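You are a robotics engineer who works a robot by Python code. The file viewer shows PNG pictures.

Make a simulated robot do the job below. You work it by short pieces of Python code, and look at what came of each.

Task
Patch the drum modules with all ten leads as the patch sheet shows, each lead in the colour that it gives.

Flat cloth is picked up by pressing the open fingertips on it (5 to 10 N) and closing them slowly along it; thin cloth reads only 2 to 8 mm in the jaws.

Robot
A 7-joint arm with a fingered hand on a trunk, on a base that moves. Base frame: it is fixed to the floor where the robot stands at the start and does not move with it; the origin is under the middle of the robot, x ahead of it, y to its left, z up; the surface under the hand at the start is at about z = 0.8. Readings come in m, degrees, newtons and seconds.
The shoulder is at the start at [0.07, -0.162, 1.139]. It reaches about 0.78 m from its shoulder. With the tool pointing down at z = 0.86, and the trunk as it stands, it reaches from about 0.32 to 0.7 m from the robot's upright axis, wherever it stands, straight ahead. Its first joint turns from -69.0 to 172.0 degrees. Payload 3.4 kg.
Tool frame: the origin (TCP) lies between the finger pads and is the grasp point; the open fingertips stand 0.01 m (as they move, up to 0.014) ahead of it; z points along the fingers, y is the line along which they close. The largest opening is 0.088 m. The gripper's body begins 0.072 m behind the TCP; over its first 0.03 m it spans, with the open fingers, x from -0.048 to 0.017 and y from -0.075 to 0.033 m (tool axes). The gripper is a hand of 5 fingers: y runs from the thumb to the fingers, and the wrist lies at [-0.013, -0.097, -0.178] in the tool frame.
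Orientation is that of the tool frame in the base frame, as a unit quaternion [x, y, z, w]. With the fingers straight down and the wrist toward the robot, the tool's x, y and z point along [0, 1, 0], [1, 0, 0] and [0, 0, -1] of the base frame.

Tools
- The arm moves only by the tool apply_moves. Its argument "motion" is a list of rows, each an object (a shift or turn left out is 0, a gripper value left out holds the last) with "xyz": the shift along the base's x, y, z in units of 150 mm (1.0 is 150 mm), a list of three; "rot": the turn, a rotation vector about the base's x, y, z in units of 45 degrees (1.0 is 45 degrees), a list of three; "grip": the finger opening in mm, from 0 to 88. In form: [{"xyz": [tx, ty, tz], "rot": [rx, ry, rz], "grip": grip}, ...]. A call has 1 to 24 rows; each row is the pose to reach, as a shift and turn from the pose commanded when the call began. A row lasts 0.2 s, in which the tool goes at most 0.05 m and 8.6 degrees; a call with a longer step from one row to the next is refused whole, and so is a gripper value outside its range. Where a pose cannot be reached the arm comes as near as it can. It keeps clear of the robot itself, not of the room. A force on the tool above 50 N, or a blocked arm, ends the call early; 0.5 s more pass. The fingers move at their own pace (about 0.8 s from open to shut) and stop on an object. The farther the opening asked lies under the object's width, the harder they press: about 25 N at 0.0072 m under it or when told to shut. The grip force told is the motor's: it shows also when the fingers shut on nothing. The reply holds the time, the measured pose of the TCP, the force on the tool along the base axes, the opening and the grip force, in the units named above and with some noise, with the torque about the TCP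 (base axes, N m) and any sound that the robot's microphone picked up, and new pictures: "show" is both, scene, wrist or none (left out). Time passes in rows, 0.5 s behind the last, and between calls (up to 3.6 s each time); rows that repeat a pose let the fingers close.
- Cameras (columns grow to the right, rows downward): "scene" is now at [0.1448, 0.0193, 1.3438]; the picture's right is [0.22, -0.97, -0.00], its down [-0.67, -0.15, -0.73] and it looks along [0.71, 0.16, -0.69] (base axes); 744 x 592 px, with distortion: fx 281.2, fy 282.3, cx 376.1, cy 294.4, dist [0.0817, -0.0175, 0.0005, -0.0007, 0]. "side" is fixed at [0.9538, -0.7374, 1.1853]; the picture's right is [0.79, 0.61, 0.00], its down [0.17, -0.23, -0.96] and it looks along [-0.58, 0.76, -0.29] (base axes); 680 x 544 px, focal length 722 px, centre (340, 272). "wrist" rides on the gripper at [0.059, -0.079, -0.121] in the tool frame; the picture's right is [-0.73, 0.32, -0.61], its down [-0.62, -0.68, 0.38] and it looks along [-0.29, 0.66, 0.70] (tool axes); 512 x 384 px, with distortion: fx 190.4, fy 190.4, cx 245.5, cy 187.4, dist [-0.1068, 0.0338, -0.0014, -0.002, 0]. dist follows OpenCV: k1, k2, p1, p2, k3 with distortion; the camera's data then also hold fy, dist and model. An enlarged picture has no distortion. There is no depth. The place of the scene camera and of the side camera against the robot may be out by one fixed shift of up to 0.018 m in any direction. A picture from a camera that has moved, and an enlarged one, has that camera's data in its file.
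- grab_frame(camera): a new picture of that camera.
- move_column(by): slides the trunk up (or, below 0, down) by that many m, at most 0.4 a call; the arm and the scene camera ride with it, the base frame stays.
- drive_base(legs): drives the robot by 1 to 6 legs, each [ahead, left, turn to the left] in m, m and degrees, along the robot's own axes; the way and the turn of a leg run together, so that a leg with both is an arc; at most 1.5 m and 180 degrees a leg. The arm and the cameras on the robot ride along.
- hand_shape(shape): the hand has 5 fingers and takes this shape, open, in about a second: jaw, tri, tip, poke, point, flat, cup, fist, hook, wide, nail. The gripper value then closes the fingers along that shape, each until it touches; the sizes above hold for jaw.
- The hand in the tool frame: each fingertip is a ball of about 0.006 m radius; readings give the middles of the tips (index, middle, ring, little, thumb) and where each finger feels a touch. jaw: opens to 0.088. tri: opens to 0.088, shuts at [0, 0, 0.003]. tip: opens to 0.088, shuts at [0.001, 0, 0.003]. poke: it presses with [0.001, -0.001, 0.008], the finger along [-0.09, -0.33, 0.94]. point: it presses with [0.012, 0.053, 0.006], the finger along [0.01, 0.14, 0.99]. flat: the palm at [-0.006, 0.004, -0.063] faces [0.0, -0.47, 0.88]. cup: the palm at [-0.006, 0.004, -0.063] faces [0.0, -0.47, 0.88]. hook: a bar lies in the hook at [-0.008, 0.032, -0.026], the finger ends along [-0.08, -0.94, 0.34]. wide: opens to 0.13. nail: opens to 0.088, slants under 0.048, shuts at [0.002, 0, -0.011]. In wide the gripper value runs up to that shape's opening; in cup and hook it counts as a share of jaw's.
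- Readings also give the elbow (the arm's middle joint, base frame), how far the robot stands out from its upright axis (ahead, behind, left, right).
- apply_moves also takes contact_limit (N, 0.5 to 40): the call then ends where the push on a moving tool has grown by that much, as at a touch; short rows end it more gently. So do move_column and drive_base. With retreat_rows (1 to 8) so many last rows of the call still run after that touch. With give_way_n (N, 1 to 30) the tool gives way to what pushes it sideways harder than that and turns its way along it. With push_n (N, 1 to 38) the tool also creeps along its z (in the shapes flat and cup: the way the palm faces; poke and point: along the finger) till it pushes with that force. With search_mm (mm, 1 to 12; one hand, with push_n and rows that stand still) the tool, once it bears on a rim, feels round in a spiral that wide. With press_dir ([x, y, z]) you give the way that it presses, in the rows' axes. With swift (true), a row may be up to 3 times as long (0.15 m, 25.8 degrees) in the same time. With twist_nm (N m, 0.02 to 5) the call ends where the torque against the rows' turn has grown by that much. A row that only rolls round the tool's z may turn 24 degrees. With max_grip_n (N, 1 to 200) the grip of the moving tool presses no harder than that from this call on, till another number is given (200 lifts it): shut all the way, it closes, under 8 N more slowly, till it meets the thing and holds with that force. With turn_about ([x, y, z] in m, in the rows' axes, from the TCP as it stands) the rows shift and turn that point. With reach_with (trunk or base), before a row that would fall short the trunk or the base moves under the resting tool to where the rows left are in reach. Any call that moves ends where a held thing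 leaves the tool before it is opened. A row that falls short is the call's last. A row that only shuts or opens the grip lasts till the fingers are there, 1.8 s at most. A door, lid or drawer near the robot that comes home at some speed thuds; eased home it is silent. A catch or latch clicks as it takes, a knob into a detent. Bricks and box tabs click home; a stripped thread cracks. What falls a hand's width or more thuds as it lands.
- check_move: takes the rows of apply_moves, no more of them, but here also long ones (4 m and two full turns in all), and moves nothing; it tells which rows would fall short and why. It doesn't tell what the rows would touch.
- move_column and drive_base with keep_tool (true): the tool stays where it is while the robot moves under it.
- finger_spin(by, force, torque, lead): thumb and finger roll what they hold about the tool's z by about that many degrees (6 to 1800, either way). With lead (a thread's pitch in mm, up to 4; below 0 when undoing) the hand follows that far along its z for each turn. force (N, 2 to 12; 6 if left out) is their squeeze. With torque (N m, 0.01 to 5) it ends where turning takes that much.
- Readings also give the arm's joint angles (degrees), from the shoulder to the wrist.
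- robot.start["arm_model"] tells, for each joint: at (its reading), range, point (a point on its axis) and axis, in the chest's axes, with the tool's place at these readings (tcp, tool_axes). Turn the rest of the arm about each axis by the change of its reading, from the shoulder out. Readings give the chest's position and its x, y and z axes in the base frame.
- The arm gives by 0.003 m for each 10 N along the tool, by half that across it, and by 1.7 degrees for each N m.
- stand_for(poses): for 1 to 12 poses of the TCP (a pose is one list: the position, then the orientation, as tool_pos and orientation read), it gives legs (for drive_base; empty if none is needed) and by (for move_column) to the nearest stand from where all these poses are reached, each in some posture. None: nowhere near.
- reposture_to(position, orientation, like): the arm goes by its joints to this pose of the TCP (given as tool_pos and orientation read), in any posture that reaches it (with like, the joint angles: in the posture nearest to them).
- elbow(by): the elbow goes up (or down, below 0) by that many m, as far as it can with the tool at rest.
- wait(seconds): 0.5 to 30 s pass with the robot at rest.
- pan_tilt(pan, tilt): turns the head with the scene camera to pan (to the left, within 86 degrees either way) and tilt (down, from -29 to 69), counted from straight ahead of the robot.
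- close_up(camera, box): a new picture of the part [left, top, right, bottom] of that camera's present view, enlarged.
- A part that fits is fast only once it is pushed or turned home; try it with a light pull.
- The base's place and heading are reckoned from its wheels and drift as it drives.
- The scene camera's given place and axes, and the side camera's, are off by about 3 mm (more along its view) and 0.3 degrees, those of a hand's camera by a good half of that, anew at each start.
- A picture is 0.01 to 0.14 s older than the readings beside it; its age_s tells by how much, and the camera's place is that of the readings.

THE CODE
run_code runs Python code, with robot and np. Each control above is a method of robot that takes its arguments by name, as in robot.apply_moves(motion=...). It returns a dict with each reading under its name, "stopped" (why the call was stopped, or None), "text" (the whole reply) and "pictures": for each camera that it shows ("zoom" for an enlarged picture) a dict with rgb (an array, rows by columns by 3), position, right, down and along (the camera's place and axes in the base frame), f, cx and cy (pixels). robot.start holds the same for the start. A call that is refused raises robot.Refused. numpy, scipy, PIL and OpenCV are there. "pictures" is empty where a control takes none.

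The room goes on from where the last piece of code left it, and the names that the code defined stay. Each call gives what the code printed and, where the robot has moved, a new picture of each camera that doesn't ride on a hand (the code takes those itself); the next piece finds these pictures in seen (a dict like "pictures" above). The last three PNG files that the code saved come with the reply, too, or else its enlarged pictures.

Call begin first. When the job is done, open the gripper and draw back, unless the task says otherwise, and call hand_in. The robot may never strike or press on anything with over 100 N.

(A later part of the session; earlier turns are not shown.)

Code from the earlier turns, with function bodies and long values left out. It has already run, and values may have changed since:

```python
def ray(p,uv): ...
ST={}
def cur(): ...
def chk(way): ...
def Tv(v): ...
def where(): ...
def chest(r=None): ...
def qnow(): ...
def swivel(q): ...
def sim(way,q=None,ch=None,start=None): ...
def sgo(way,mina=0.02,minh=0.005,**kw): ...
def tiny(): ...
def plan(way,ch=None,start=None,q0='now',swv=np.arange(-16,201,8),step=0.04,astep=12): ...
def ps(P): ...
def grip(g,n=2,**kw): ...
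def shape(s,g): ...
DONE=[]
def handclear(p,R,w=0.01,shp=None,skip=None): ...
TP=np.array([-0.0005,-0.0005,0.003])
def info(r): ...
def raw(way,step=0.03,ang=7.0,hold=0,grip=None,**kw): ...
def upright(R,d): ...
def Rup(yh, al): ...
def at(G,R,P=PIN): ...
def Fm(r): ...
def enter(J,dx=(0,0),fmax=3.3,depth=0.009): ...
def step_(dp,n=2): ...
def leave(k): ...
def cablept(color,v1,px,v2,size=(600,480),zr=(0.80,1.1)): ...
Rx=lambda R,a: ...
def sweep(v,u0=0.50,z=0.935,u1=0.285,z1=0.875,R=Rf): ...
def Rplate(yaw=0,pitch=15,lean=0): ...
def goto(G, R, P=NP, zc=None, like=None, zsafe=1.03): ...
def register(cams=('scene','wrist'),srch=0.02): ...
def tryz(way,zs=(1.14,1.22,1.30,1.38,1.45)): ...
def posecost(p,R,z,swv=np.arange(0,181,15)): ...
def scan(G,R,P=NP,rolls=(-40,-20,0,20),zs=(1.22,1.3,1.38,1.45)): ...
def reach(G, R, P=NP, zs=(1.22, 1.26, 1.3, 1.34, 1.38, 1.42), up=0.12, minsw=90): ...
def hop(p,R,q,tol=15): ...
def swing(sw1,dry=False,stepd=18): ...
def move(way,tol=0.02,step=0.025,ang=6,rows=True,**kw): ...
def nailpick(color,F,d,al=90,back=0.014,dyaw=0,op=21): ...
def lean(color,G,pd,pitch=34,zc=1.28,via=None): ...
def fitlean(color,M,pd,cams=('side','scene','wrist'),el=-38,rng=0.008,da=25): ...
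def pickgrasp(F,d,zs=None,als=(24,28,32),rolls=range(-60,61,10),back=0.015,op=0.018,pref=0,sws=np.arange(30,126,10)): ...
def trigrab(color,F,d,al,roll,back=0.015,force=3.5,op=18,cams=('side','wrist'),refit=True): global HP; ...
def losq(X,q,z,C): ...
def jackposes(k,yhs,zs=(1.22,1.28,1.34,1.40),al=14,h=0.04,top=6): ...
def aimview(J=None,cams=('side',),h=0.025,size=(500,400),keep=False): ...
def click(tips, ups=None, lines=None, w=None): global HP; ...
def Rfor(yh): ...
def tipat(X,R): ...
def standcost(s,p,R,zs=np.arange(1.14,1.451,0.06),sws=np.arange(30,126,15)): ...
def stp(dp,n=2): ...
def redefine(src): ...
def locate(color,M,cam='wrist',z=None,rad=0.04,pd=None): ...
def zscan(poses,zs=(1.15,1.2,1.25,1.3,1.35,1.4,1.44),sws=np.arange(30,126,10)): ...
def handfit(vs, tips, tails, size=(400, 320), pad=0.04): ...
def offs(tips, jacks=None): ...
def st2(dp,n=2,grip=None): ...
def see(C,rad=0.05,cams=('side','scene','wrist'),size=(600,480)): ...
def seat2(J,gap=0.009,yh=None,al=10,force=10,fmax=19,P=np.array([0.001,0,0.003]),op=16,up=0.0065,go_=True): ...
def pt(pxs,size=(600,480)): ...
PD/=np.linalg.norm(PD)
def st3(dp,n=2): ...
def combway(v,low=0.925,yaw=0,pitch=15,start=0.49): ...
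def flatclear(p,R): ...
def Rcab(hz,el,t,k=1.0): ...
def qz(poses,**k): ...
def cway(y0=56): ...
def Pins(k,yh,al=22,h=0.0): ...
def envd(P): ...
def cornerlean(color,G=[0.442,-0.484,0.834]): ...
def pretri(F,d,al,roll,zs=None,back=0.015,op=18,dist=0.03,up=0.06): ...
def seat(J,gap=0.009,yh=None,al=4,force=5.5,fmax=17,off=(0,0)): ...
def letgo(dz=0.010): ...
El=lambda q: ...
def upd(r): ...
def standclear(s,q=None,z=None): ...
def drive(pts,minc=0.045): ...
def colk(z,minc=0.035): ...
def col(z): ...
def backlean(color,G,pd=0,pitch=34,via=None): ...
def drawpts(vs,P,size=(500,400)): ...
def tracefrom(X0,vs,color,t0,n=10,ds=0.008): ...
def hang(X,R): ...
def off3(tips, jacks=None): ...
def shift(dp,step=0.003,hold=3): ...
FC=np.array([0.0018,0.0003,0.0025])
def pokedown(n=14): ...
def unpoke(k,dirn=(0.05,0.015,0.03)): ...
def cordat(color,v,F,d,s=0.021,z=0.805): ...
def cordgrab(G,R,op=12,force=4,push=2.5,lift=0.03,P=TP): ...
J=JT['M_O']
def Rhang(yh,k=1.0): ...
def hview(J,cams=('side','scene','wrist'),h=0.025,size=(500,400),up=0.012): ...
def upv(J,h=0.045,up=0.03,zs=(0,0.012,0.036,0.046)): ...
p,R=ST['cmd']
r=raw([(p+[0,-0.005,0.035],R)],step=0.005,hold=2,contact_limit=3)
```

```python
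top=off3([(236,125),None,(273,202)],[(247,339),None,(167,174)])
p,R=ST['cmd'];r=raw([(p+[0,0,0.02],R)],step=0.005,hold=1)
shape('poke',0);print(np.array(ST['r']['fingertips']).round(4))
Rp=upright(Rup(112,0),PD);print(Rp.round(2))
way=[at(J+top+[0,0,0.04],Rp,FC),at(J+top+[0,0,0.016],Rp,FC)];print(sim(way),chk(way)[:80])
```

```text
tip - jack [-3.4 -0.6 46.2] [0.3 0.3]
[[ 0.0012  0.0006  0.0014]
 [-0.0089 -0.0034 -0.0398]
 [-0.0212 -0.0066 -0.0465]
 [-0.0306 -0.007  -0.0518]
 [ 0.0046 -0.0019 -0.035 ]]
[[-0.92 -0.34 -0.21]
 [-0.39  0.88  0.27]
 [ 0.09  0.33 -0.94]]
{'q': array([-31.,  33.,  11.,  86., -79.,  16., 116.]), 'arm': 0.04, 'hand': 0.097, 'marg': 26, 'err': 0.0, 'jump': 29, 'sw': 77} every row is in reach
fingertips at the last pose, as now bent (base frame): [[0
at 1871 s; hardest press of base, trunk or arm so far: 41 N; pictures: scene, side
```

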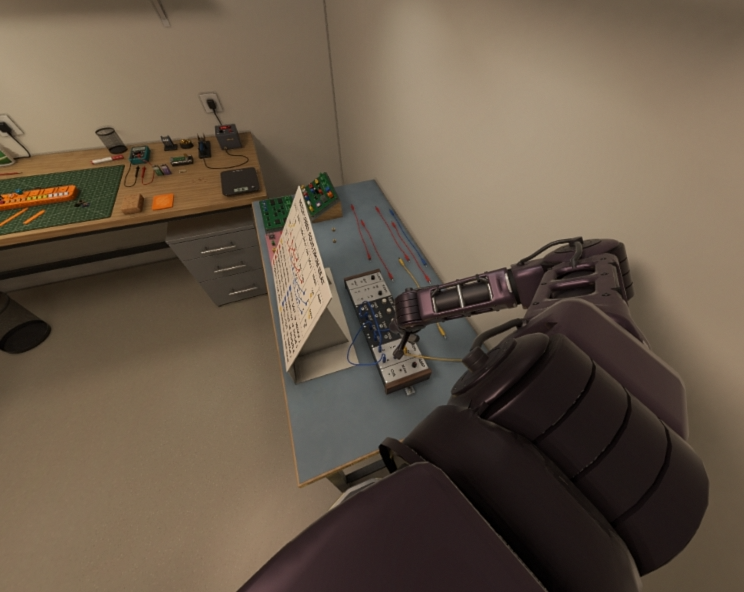

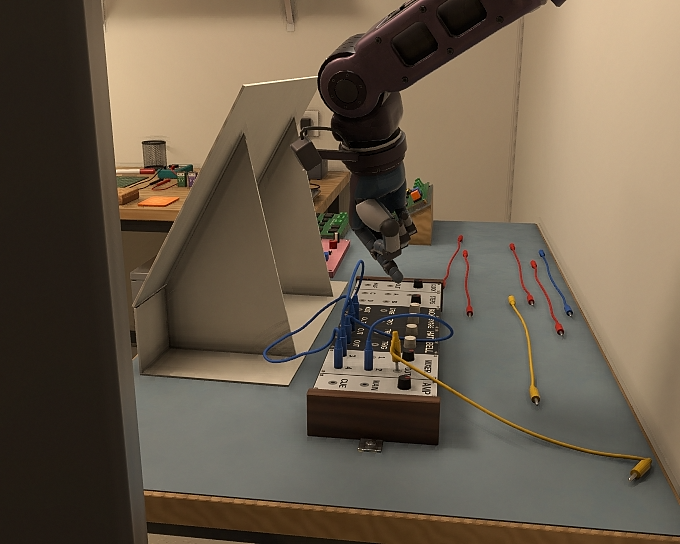

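```python
sgo(way,step=0.012,ang=5,hold=2)
print('ft',((cur()[0]+cur()[1]@np.array(ST['r']['fingertips'][0])-J)*1e3).round(1))
hview(J,h=0.045,up=0.035)
```

```text
t=1875 tcp [ 0.4301 -0.371   0.9124] F [0.  0.2 0.4] w 0.0000 g 0.0 elb [ 0.586 -0.648  1.252] q [-28, 57, -21, 87, -101, -14, 162] 
ft [-2.7 -4.8 60.4]
side [245 379] scene [234 288] wrist [152 289]
at 1875 s; hardest press of base, trunk or arm so far: 41 N; pictures: scene, side, a.png
```

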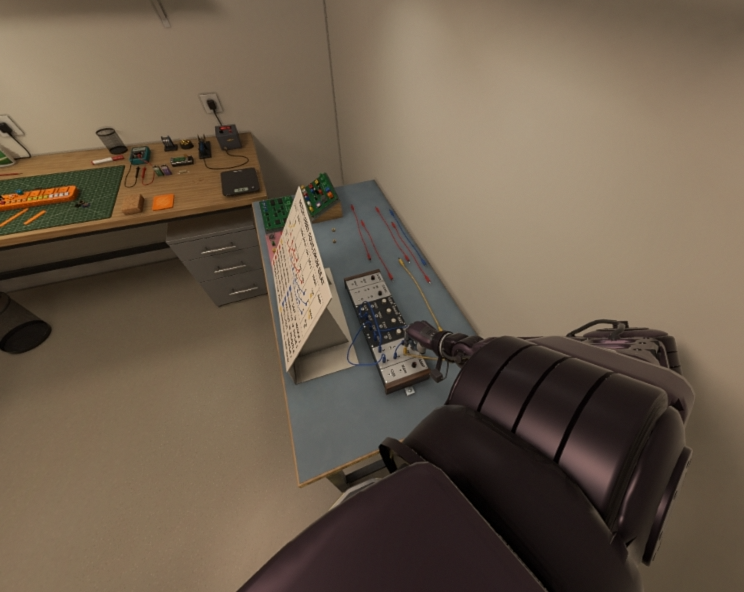

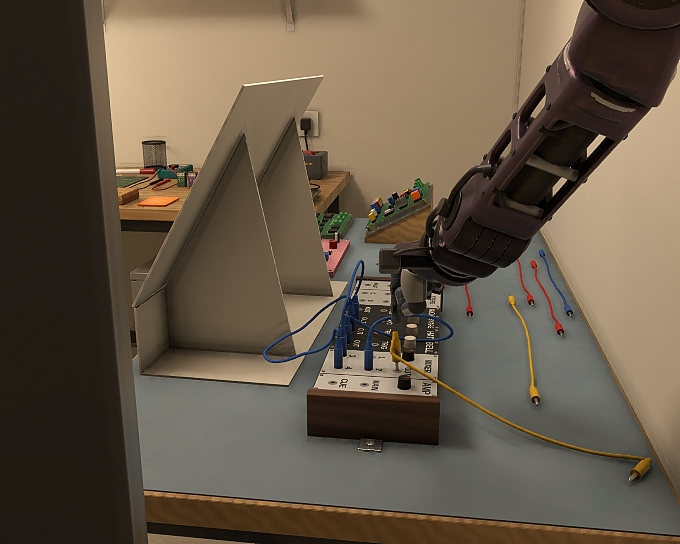

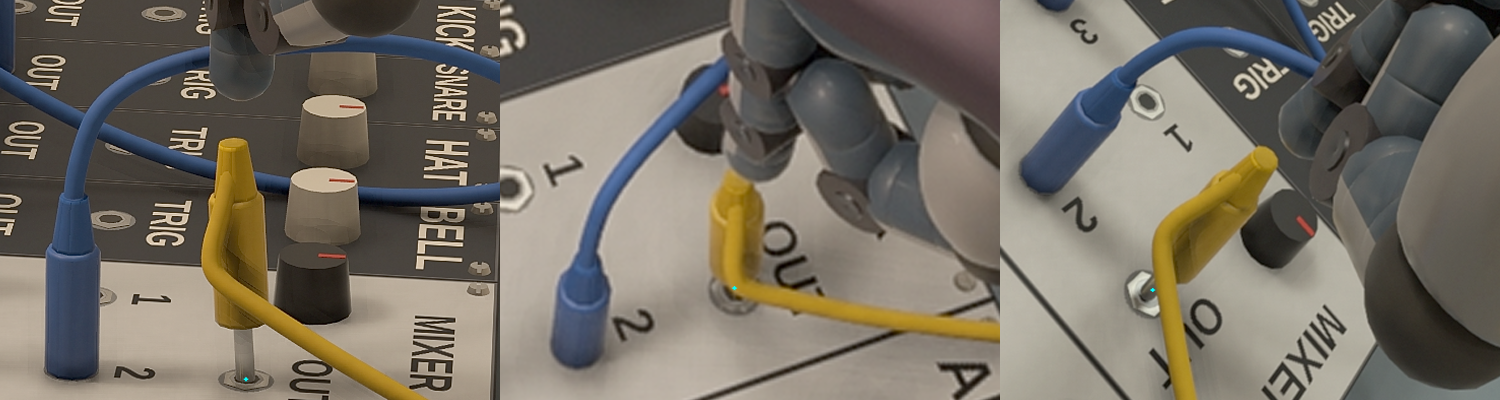

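```python
print(np.array(ST['r']['fingertips']).round(4)[0])
jk=[(245,380),(234,291),(146,294)]
top=off3([(233,143),(235,178),(264,158)],jk)
ft=off3([(242,68),(256,152),(311,128)],jk)
```

```text
[ 0.0027 -0.0034  0.0025]
tip - jack [-3.5  0.7 45.5] [0.3 0.1 0.3]
tip - jack [-2.  -2.9 60.9] [0.6 0.4 0.6]
at 1875 s; hardest press of base, trunk or arm so far: 41 N; pictures: none, as the robot has not moved
```

```python
st3([-1.5,3.5,0]);st3([0,0,-7])
for i in range(6):
    f=st3([0,0,-1])
    if f[2]>1.5: break
upv(J,h=0.04,up=0.03)
```

```text
ft [-4.6 -1.  62.7] F [ 0.1  0.2 -0. ] None 
ft [-5.3 -0.9 55.6] F [-0.  -0.   0.1] None 
ft [-5.4 -1.9 53. ] F [-0.1 -0.7 -0.4] None 
ft [-5.5 -1.6 53. ] F [-0.4  0.1  0.1] None 
ft [-5.2 -2.2 51.5] F [ 0.2 -0.1  0.2] None 
ft [-5.5 -3.1 50. ] F [-0.1  0.2  0. ] None 
ft [-5.9 -0.4 51. ] F [ 0.1 -0.2  0.9] [ 1.4 -0.3 -5.8] 
ft [-6.   4.5 50.5] F [-0.3 -0.1  1.1] [ 0.3 -1.1 -6. ] 
side [246 372] scene [235 285] wrist [154 287]
at 1883 s; hardest press of base, trunk or arm so far: 41 N; pictures: scene, side, a.png
```

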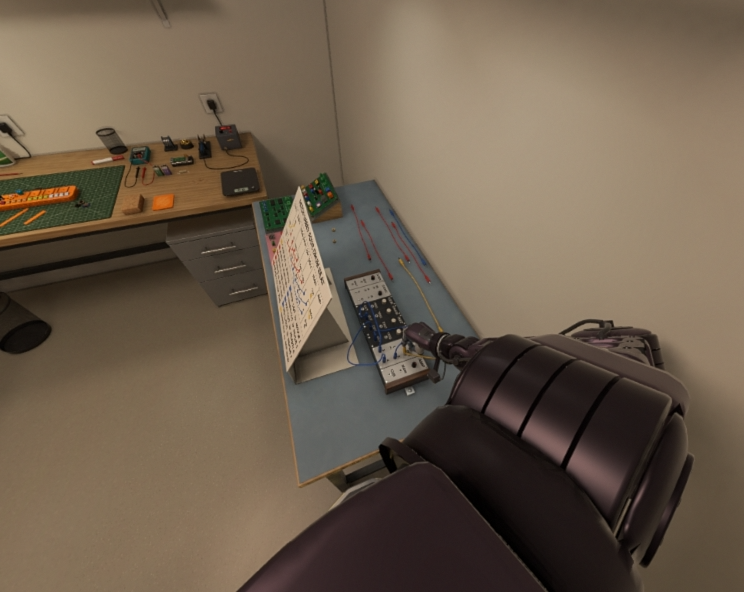

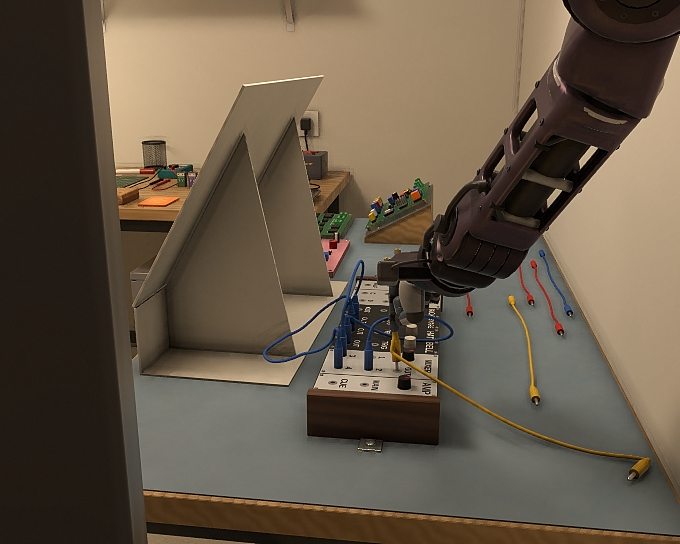

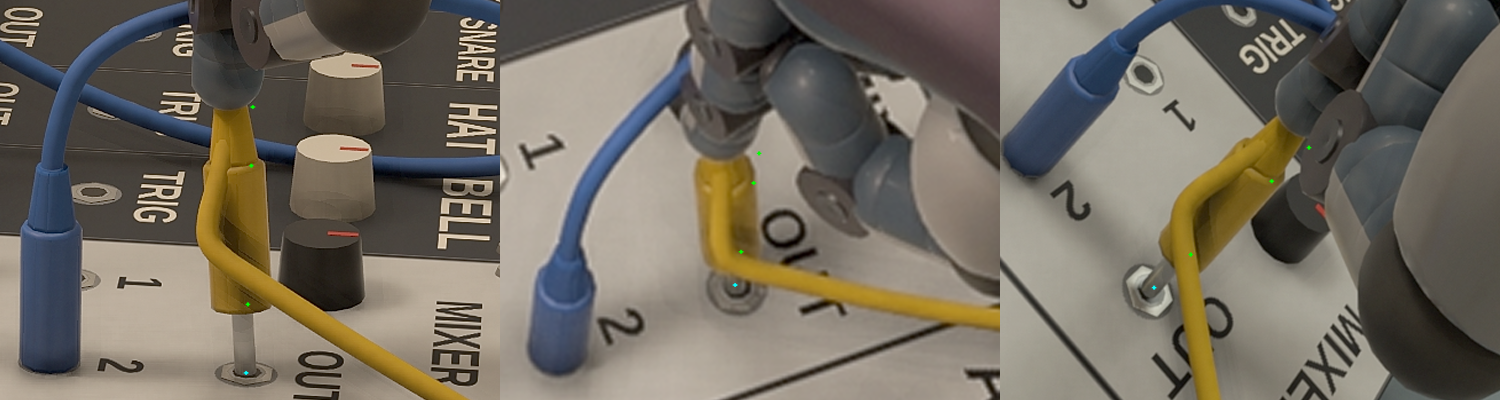

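```python
st3([0,0,12])
for g in (5,14,30):
    r=grip(g,4);print(g,np.array(r['fingertips'][0]).round(4),np.array(r['fingertips'][4]).round(4),r['grip_width'],r['grasp_force'])
    r=grip(g,2);print(g,np.array(r['fingertips'][0]).round(4))
```

```text
ft [-4.   2.4 61.8] F [ 0.1 -0.1 -0.3] None 
5 [0.0016 0.0007 0.0028] [ 0.005  -0.0027 -0.0347] 0.0 0.0
5 [0.0016 0.0007 0.0028]
14 [0.0016 0.0007 0.0028] [ 0.005  -0.0027 -0.0347] 0.0 0.0
14 [0.0016 0.0007 0.0028]
30 [0.0016 0.0007 0.0028] [ 0.005  -0.0027 -0.0347] 0.0 0.1
30 [0.0016 0.0007 0.0028]
at 1904 s; hardest press of base, trunk or arm so far: 41 N; pictures: scene, side
```

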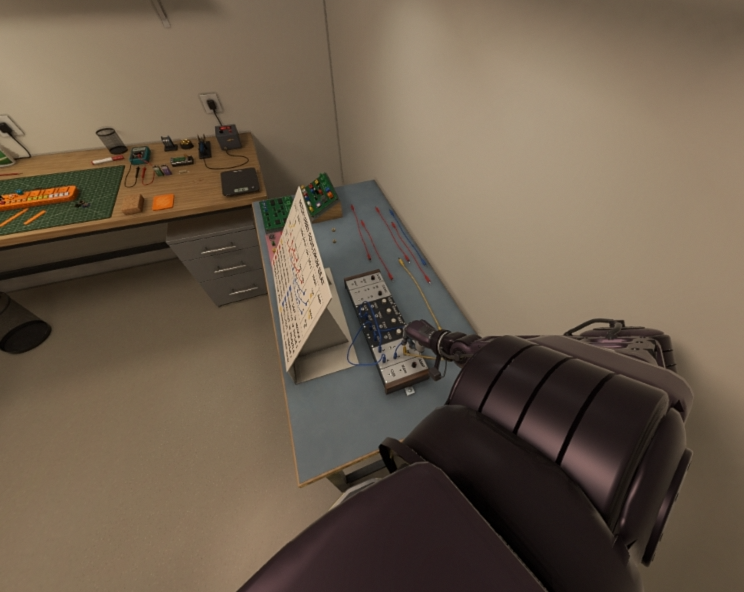

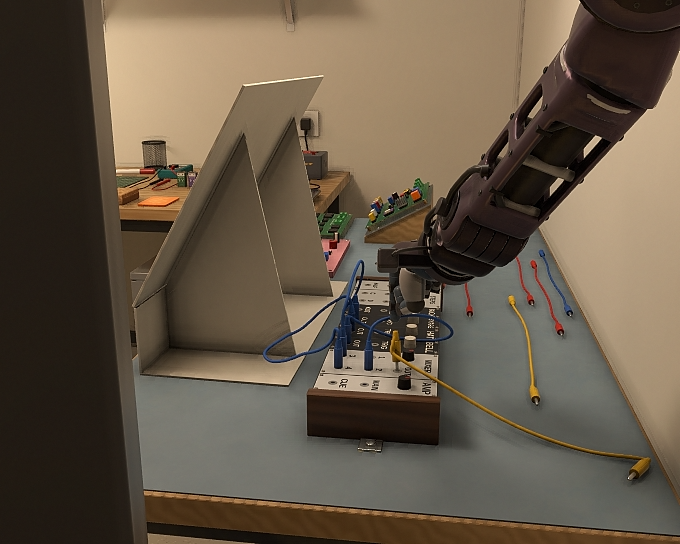

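```python
st3([0,0,-2]);hview(J,h=0.045,up=0.035)
```

```text
ft [-5.6  1.8 58.7] F [ 0.2 -0.2  0.1] None 
side [245 379] scene [234 288] wrist [152 288]
at 1905 s; hardest press of base, trunk or arm so far: 41 N; pictures: scene, side, a.png
```

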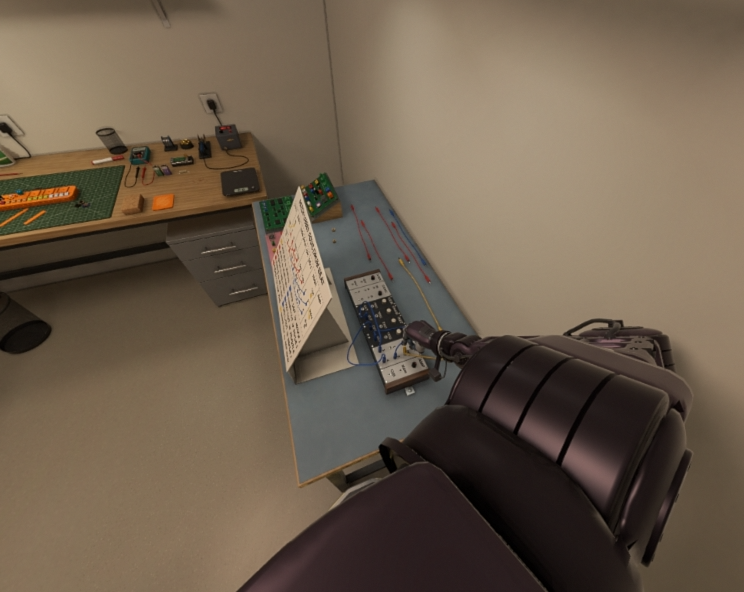

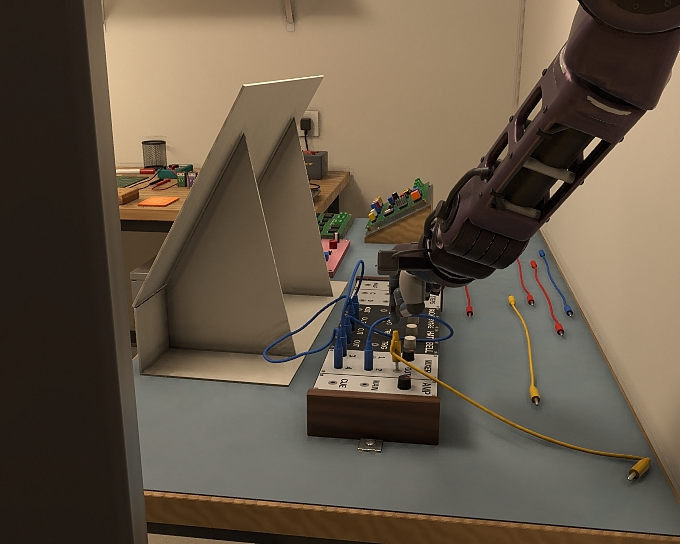

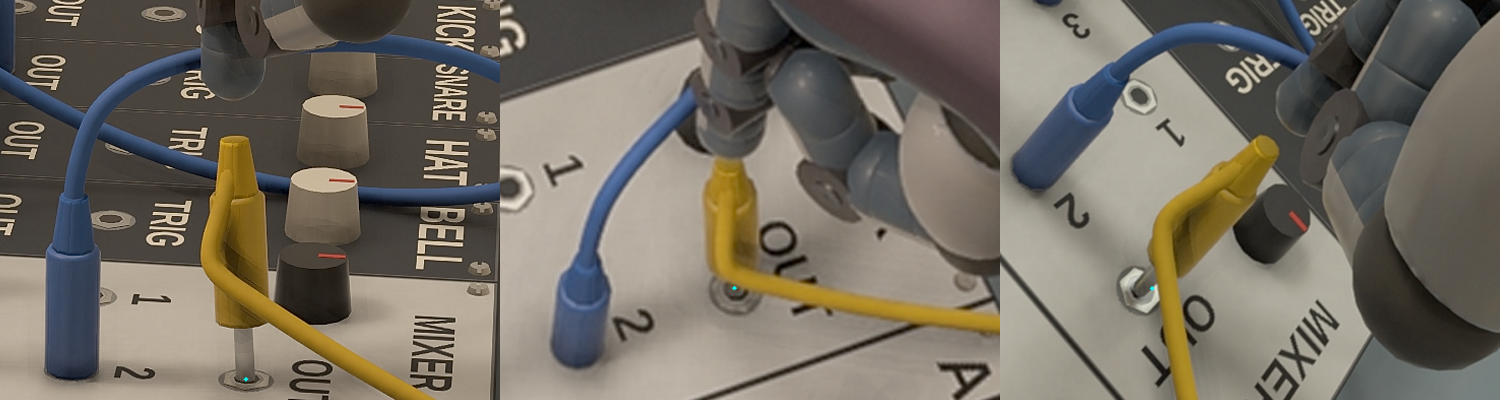

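```python
jk=[(245,380),(234,291),(139,291)]
top=off3([(234,140),(229,165),(265,147)],jk)
ft=off3([(234,68),(234,128),(307,108)],jk)
def poketouch(top,ft):
    d=(top-ft)*1e3;st3([d[0],d[1],0]);st3([0,0,d[2]+6+1.5])
    for i in range(7):
        f=st3([0,0,-0.8])
        if f[2]>1.8: return True
    return False
poketouch(top,ft)
```

```text
tip - jack [-3.6  3.7 45.2] [0.3 0.2 0.4]
tip - jack [-3.7  3.7 58.7] [0.3 0.3 0.6]
ft [-5.6  1.8 58.8] F [-0.  -0.3  0.1] None 
ft [-5.3  3.  53.9] F [0.  0.3 0. ] None 
ft [-5.2  2.5 53.4] F [-0.4 -0.   0.1] None 
ft [-5.8  2.9 53.7] F [ 0.2 -0.  -0.1] None 
ft [-4.5  1.7 50.4] F [ 0.2 -0.3 -0.2] None 
ft [-7.   3.8 50.9] F [0.2 0.1 0.9] [ 1.1 -1.2 -3.9] 
ft [-5.2  3.4 51.2] F [0.  0.  1.5] [ 0.5 -0.1 -4.6] 
ft [-4.5  2.9 49.5] F [0.  0.5 2.5] [ 0.4 -0.4 -3.6]
at 1912 s; hardest press of base, trunk or arm so far: 41 N; pictures: scene, side
```

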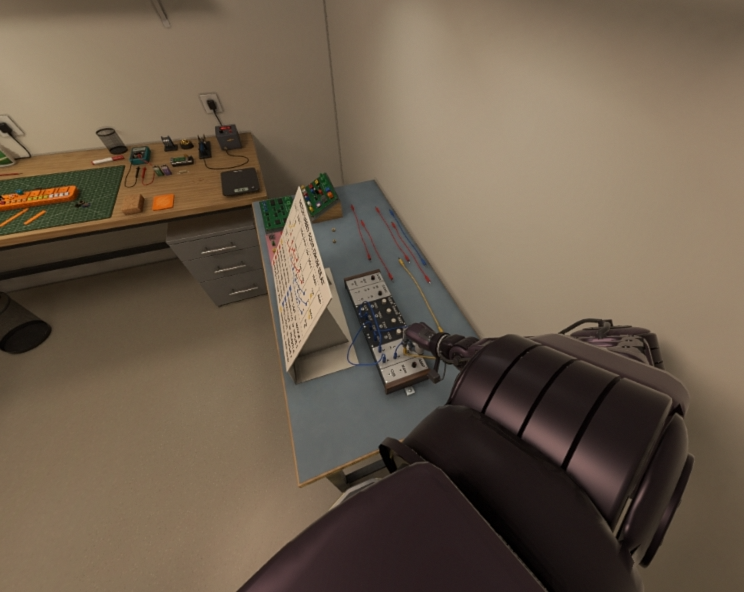

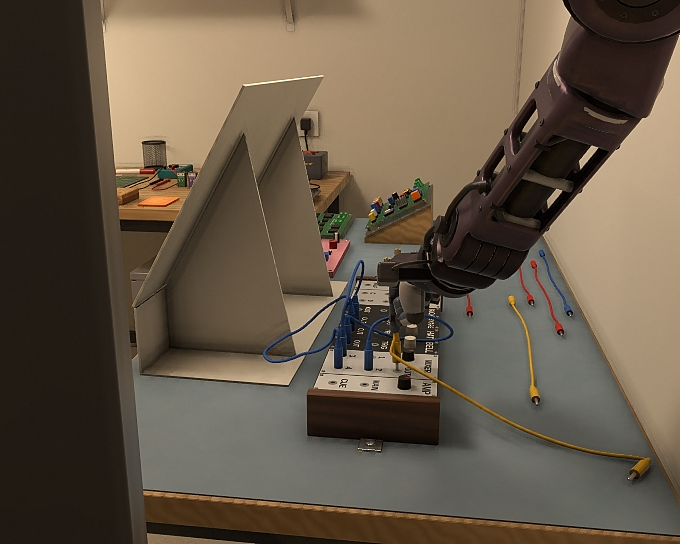

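```python
st3([1.7,-1.8,0]);st3([1.7,-1.8,0]);upv(J,h=0.04,up=0.03)
```

```text
ft [-4.5  1.9 49. ] F [-0.1  0.3  1.7] [-0.4 -0.3 -4.2] 
ft [-3.8 -2.4 48.8] F [-0.4 -0.3  1.7] [ 0.6  0.7 -4.7] 
side [246 372] scene [235 285] wrist [153 289]
at 1915 s; hardest press of base, trunk or arm so far: 41 N; pictures: scene, side, a.png
```

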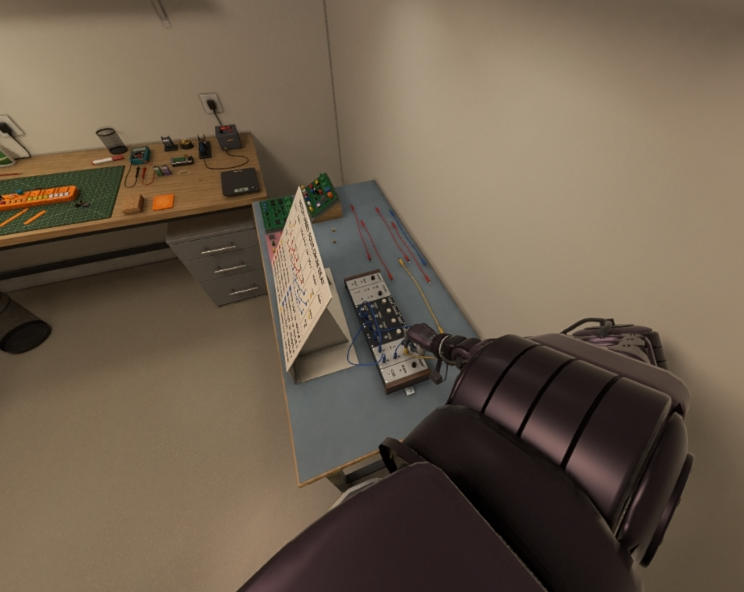

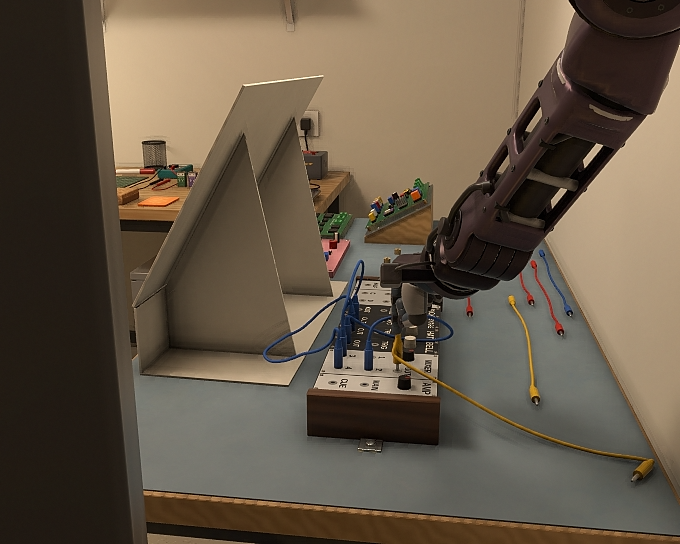

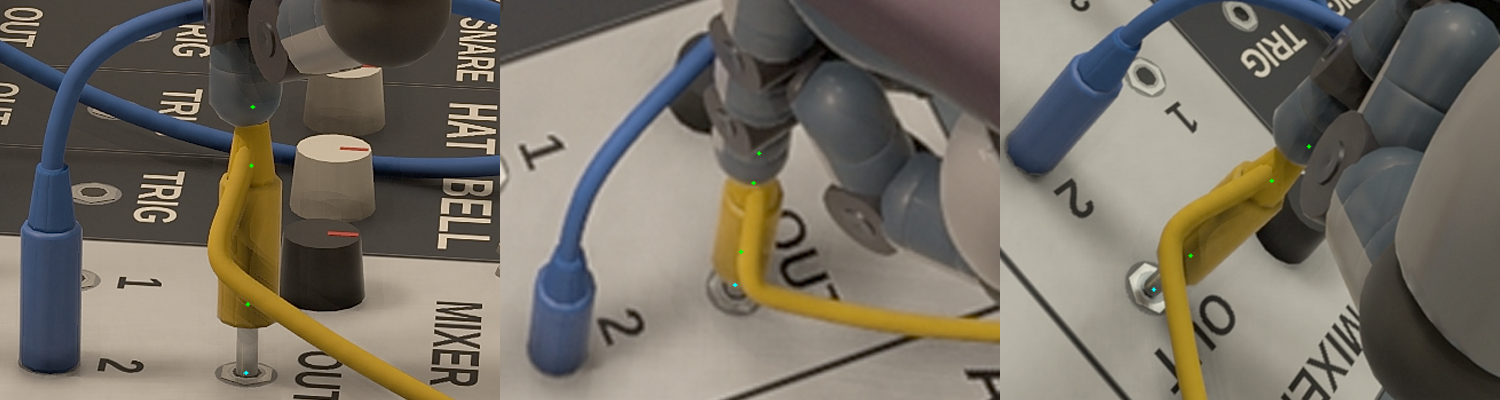

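```python
st3([0.4,0,0]);ok=pokedown();print(ok);upv(J,h=0.04,up=0.03)
```

```text
ft [-2.   1.2 51.2] F [0.  0.  1.8] [ 0.3  0.6 -4. ] 
ft [-0.7 -2.4 47.6] F [-0.  -0.1  3. ] [ 0.   0.8 -2.8] 
ft [-2.4 -2.3 43.5] F [-0.3  0.1  2.1] [-0.1  0.3 -3.6] 
ft [-1.1 -1.7 43. ] F [-0.2 -0.2  3.6] [ 0.4  0.3 -2.6] 
ft [-0.8 -2.2 42.7] F [-0.3 -0.3  4.8] [ 0.2  0.3 -2.3] 
ft [-1.2 -4.  44. ] F [-0.3  0.3  6.1] [-0.3 -0.3 -4.3] 
ft [-1.  -2.4 42.6] F [-0.1  0.1  7.8] [-1.5  0.5 -2.9] 
ft [-2.5  0.2 41.4] F [-0.4 -0.2  9.4] [-0.6  0.3 -3.6] 
ft [-2.  -1.3 39.6] F [-0.2  0.   7.3] [-0.  -0.7 -3.2] 
ft [-2.4 -0.7 37.6] F [-0.1 -0.3  7.3] [ 0.3  0.7 -2.9] snap
True
side [246 372] scene [235 285] wrist [151 293]
at 1925 s; hardest press of base, trunk or arm so far: 41 N; pictures: scene, side, a.png
```

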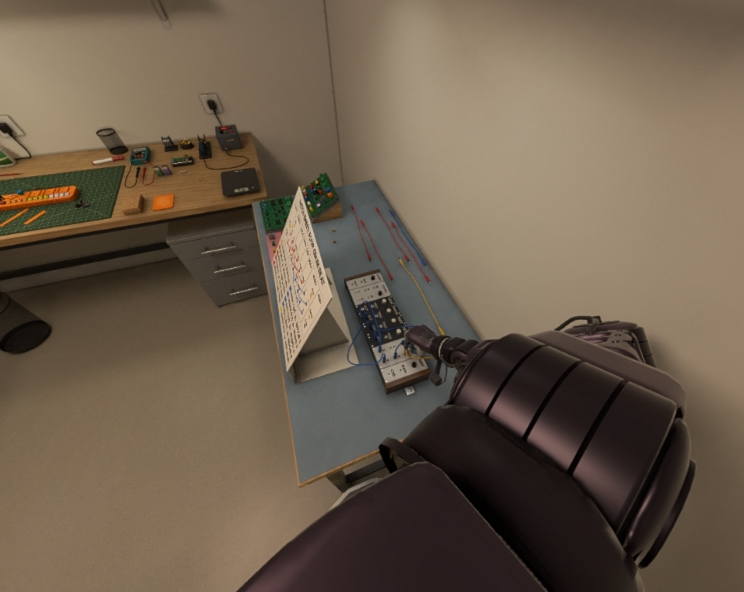

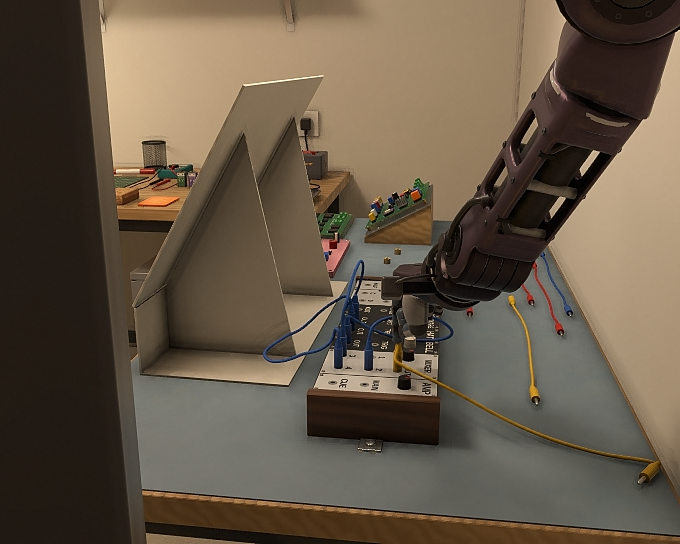

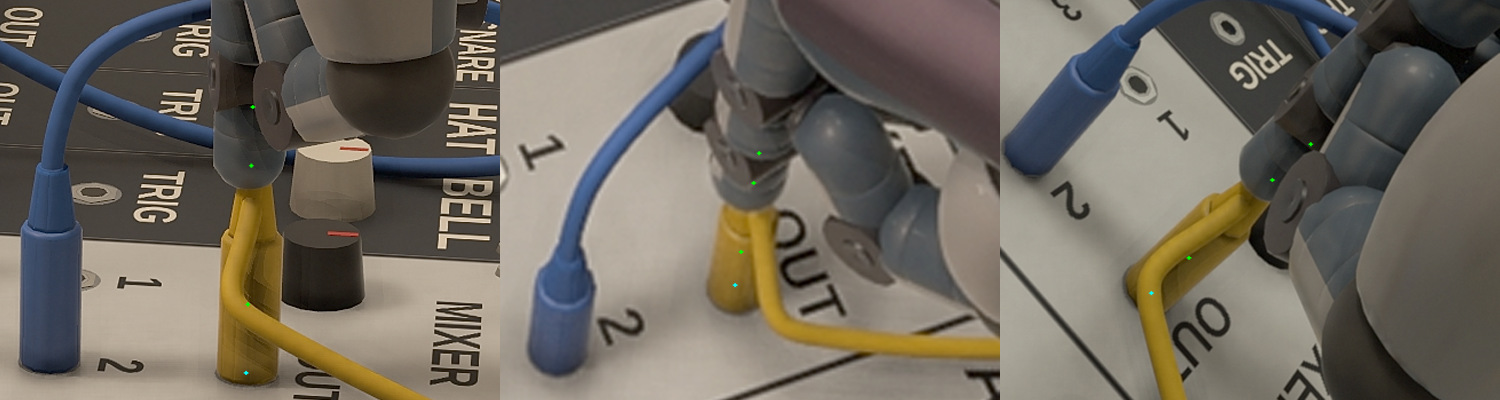

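```python
st3([0,0,-1]);unpoke('M_O',dirn=(0.02,0.0,0.03));print(DONE)
```

```text
ft [-2.2 -1.9 37.2] F [-0.2  0.1  8.4] [-0.4  0.1 -3.3] 
t=1931 tcp [ 0.4625 -0.3712  0.9782] F [1.  1.  0.4] w 0.0000 g 0.0 elb [ 0.617 -0.609  1.34 ] q [-40, 76, -22, 98, -85, -27, 162] 
['M4', 'H_O', 'M3', 'S_O', 'M2', 'B_O', 'M_O']
at 1931 s; hardest press of base, trunk or arm so far: 41 N; pictures: scene, side
```

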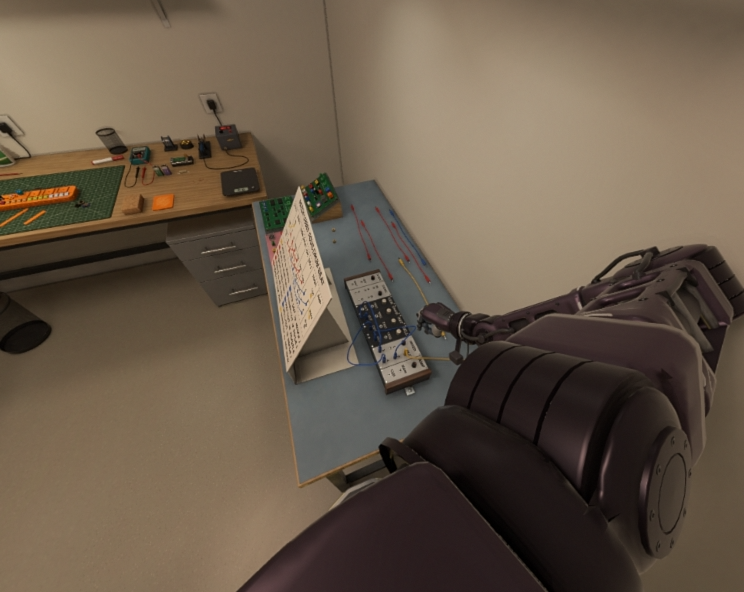

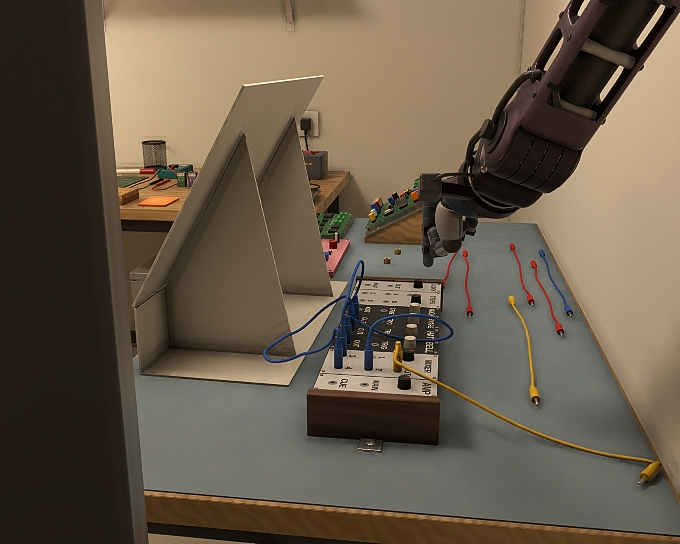

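```python
shape('tri',14)
see([0.62,-0.47,0.81],0.09,cams=('side','wrist'),size=(750,600))
```

```text
at 1935 s; hardest press of base, trunk or arm so far: 41 N; pictures: scene, side, a.png
```

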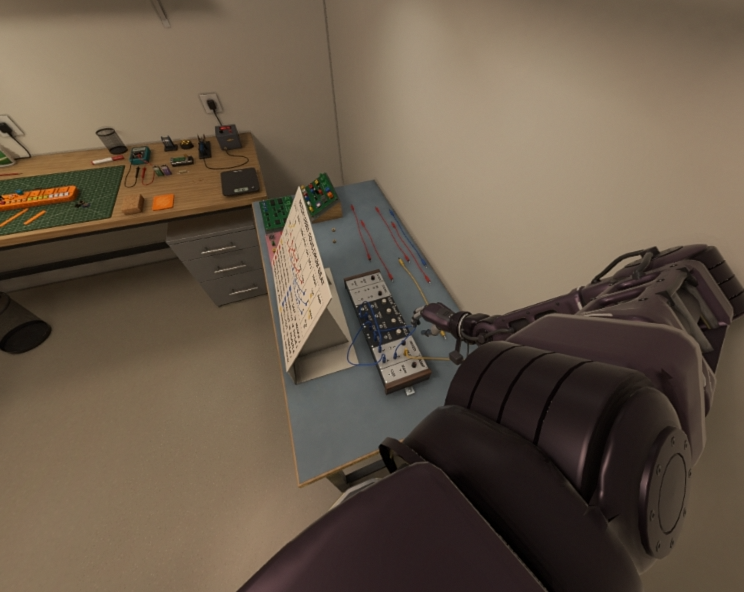

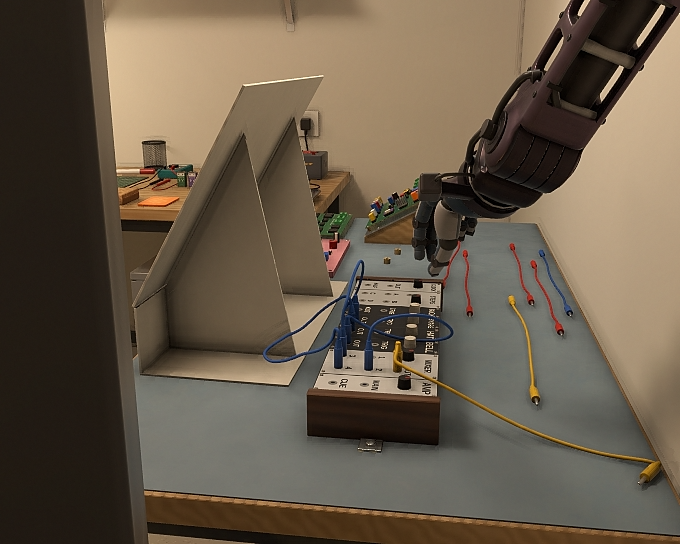

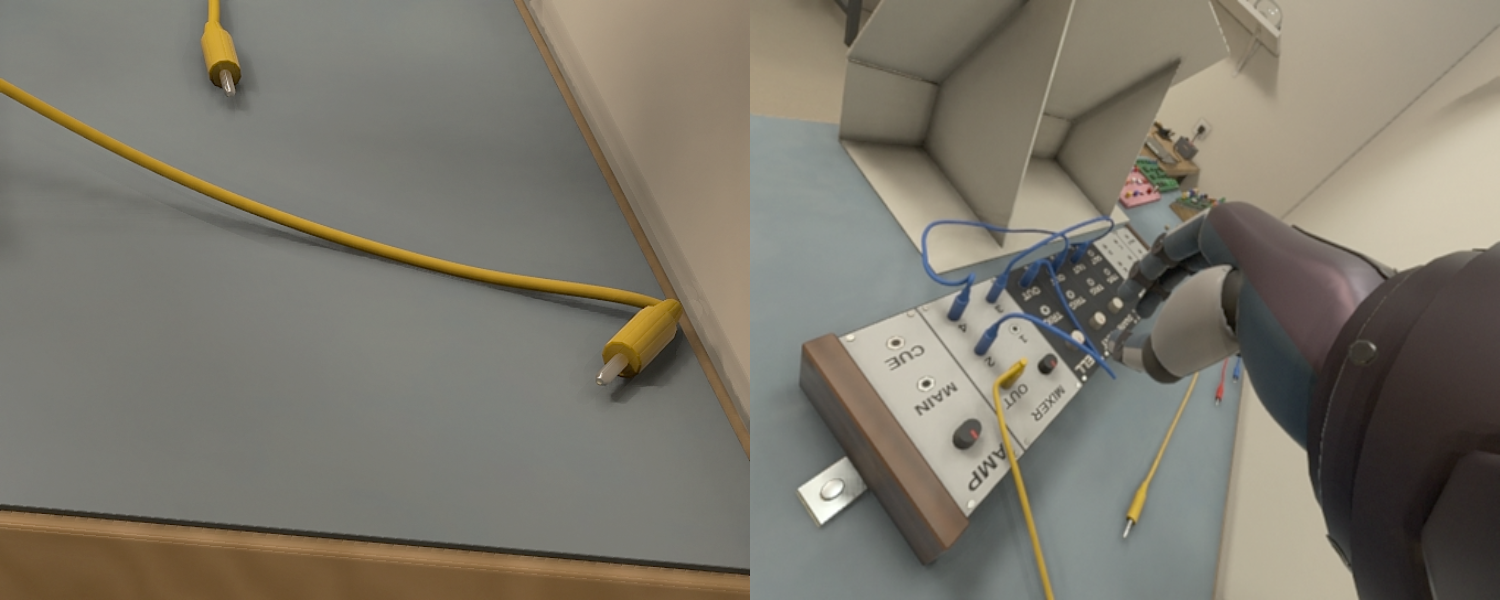

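```python
v=ST['vs'][0];H,W=v['rgb'].shape[:2]
def onz(v,px,z,size=(750,600)):
    H,W=v['rgb'].shape[:2];d=ray(v,np.array(px,float)*[W/size[0],H/size[1]]);return v['position']+d*(z-v['position'][2])/d[2]
for px in [(350,241),(400,256),(450,268),(500,280),(550,287),(600,293),(675,305),(600,380)]: print(px,onz(v,px,0.8045).round(4))
G=onz(v,(500,280),0.8045)
for yh in (65,75,85):
  for al in (0,8):
    R=Rup(yh,al);P=at(G,R,TP);print(yh,al,handclear(*P,0.012,'tri'),qz([P,at(G+[0,0,0.06],R,TP)],zs=(1.3,1.35,1.4,1.44)))
print(chest()[0],swivel(qnow()))
```

```text
(350, 241) [ 0.6112 -0.4281  0.8045]
(400, 256) [ 0.6235 -0.4344  0.8045]
(450, 268) [ 0.6359 -0.4389  0.8045]
(500, 280) [ 0.6481 -0.4433  0.8045]
(550, 287) [ 0.6607 -0.4451  0.8045]
(600, 293) [ 0.6733 -0.4463  0.8045]
(675, 305) [ 0.6916 -0.4496  0.8045]
(600, 380) [ 0.6631 -0.4894  0.8045]
65 0 [(-4.5, 'mat', [0, -12, 3]), (0.1, 'wall', [-40, 16, -68]), (105.4, 'cheek', [62, -86, -128])] (0.05, 1.4, 30, [-12, 16, 60, 57, 42, -34, -36], 'marg', 34, 'arm', 0.063)
65 8 [(-8.5, 'wall', [-40, 16, -68]), (-4.8, 'mat', [-8, 12, 3]), (124.3, 'cheek', [62, -86, -128])] (1.24, 1.4, 30, [-11, 19, 63, 51, -124, 38, 134], 'marg', 22, 'arm', 0.041)
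75 0 [(-4.5, 'mat', [0, -12, 3]), (0.4, 'wall', [-40, 16, -68]), (118.6, 'cheek', [62, -86, -128])] (0.72, 1.4, 30, [-11, 18, 62, 53, -127, 38, 125], 'marg', 27, 'arm', 0.047)
75 8 [(-8.7, 'wall', [-40, 16, -68]), (-4.8, 'mat', [-8, 12, 3]), (137.1, 'cheek', [62, -86, -128])] (3.29, 1.4, 30, [-10, 23, 64, 44, -116, 43, 118], 'marg', 27, 'arm', 0.024)
85 0 [(-4.5, 'mat', [0, -12, 3]), (2.1, 'wall', [-40, 16, -68]), (133.5, 'cheek', [62, -86, -128])] (2.35, 1.4, 30, [-10, 22, 63, 47, -120, 43, 110], 'marg', 26, 'arm', 0.031)
85 8 [(-17.2, 'wall', [-13, -97, -178]), (-4.8, 'mat', [-8, 12, 3]), (150.9, 'cheek', [62, -86, -128])] (6.48, 1.35, 30, [-14, 22, 67, 58, -121, 57, 121], 'marg', 14, 'arm', 0.008)
[ 0.2086 -0.8135  1.4204] 137.78388879900345
at 1935 s; hardest press of base, trunk or arm so far: 41 N; pictures: none, as the robot has not moved
```

```python
G=np.array([0.640,-0.4405,0.8045])
for yh in (60,72):
  for al in (-4,-8):
    R=Rup(yh,al);P=at(G,R,TP);print(yh,al,handclear(*P,0.012,'tri'));zscan([P,at(G+[0,0,0.06],R,TP)],zs=(1.35,1.4,1.42),sws=np.arange(20,100,10))
swing(60,dry=True,stepd=12)
```

```text
60 -4 [(-4.5, 'mat', [0, -12, 3]), (12.9, 'wall', [-40, 16, -68]), (84.6, 'cheek', [62, -86, -128])]
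-0.13 1.42 90 [-23, 36, 5, 55, 1, -16, 64] marg 29 arm 0.073
-0.11 1.4 80 [-27, 32, 17, 63, 10, -22, 46] marg 29 arm 0.075
-0.09 1.35 60 [-29, 23, 37, 79, 19, -36, 21] marg 31 arm 0.079
60 -8 [(-4.8, 'mat', [7, 12, 3]), (17.3, 'wall', [-38, 12, -36]), (75.1, 'cheek', [62, -86, -128])]
-0.14 1.42 90 [-23, 37, 3, 56, -5, -22, 69] marg 30 arm 0.083
-0.13 1.4 80 [-26, 33, 15, 64, 2, -26, 53] marg 29 arm 0.084
-0.1 1.35 60 [-28, 23, 34, 80, 12, -38, 26] marg 31 arm 0.088
72 -4 [(-4.5, 'mat', [0, -12, 3]), (13.1, 'wall', [-40, 16, -68]), (98.9, 'cheek', [62, -86, -128])]
-0.03 1.35 40 [-20, 15, 53, 76, 36, -41, -24] marg 28 arm 0.069
-0.03 1.4 40 [-16, 18, 51, 59, 44, -30, -35] marg 37 arm 0.069
-0.01 1.42 40 [-13, 19, 50, 51, 50, -26, -42] marg 38 arm 0.069
72 -8 [(-4.8, 'mat', [7, 12, 3]), (17.0, 'wall', [-38, 12, -36]), (89.6, 'cheek', [62, -86, -128])]
-0.1 1.42 90 [-24, 36, 7, 53, 10, -11, 43] marg 29 arm 0.068
-0.09 1.4 80 [-27, 32, 18, 62, 21, -17, 23] marg 28 arm 0.069
-0.08 1.35 60 [-29, 23, 38, 78, 28, -33, 1] marg 31 arm 0.073
127 [-45.  69.  -9.  97. -92. -18. 163.] [0.025 0.108 0.176 9.244] 13
116 [ -46.   61.    0.   97. -104.   -9.  168.] [0.03  0.108 0.161 3.985] 12
104 [-45.  54.   8.  97.  -7.   3.  65.] [ 0.041  0.108  0.146 20.554] 103
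93 [-43.  46.  14.  97. -78.  10. 129.] [ 0.057  0.108  0.129 22.779] 70
82 [-40.  39.  20.  97. -89.  19. 133.] [ 0.079  0.108  0.112 25.807] 11
71 [-37.  32.  26.  97. -95.  28. 133.] [ 0.105  0.108  0.095 29.462] 9
60 [-32.  25.  32.  97. -99.  36. 131.] [ 0.12   0.108  0.079 33.672] 9
at 1935 s; hardest press of base, trunk or arm so far: 41 N; pictures: none, as the robot has not moved
```

```python
R=Rup(68,-7);way=[at([0.55,-0.43,0.93],Rup(85,-7),TP),at(G+[0,0,0.06],R,TP)]
print(sim(way));P=plan(way,swv=np.arange(8,145,8));print(ps(P));print(np.degrees(P['qs']).round(0))
```

```text
{'q': array([-30.,  65., -31.,  75., -19., -28., 123.]), 'arm': 0.024, 'hand': 0.022, 'marg': 20, 'err': 0.0, 'jump': 14, 'sw': 140}
{'ok': True, 'cost': 10.8, 'arm': 0.024, 'hand': 0.022, 'self': 0.175, 'marg': 22, 'jump': 26, 'q0': array([-41.,  79., -26., 101., -59., -31., 144.]), 'q1': array([-27.,  67., -37.,  75., -21., -29., 128.])}
[[-41.  79. -26. 101. -59. -31. 144.]
 [-44.  78. -23. 103. -37. -34. 128.]
 [-40.  78. -27. 102. -20. -39. 117.]
 [-37.  74. -29.  94. -20. -36. 120.]
 [-33.  71. -33.  85. -21. -33. 124.]
 [-27.  67. -37.  75. -21. -29. 128.]]
at 1935 s; hardest press of base, trunk or arm so far: 41 N; pictures: none, as the robot has not moved
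```

```python
p,R0=ST['cmd'];sgo([(p+[0.02,-0.02,0.01],R0)],step=0.01)
drive([(0.170,-0.81,112)]);register();print(where())
R=Rup(68,-7);way=[at([0.55,-0.43,0.93],Rup(85,-7),TP),at(G+[0,0,0.06],R,TP)]
print(sim(way));P=plan(way,swv=np.arange(8,145,8));print(ps(P));tiny()
```

```text
t=1936 tcp [ 0.4817 -0.3904  0.9877] F [-0.   0.9 -0.7] w 0.0162 g 0.0 elb [ 0.619 -0.592  1.367] q [-49, 83, -22, 100, -86, -36, 168] 
drive [(np.float64(0.024580104952807096), 'turn'), (np.float64(0.029098427657794072), 'way')]
[  0.1666  -0.81   111.8962]
drift du,dv mm [1090.45 1066.26] deg -15.77 n 24 med res 138.30
Traceback (most recent call last):
  File "code348", line 2, in <module>
    drive([(0.170,-0.81,112)]);register();print(where())
                               ~~~~~~~~^^
  File "code161", line 6, in register
    z=panelzoom(c);ms=matches(z,0.005,0.6);obs.append((z,ms));print(c,len(ms),end=' ');fitdrift([(z,ms)],False) if len(ms)>3 else None
  File "code24", line 17, in panelzoom
    ok=(c[:,2]>0.03)&(np.hypot(c[:,0],c[:,1])<1.7*c[:,2]);uv=proj(f,X[ok]);H,W=f['rgb'].shape[:2]
                                                             ~~~~^^^^^^^^^
  File "code3", line 24, in proj
    uv=uv.reshape(-1,2)
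       ^^^^^^^^^^
AttributeError: 'NoneType' object has no attribute 'reshape'
at 1938 s; hardest press of base, trunk or arm so far: 41 N; pictures: scene, side, 2635_zoom.png
```

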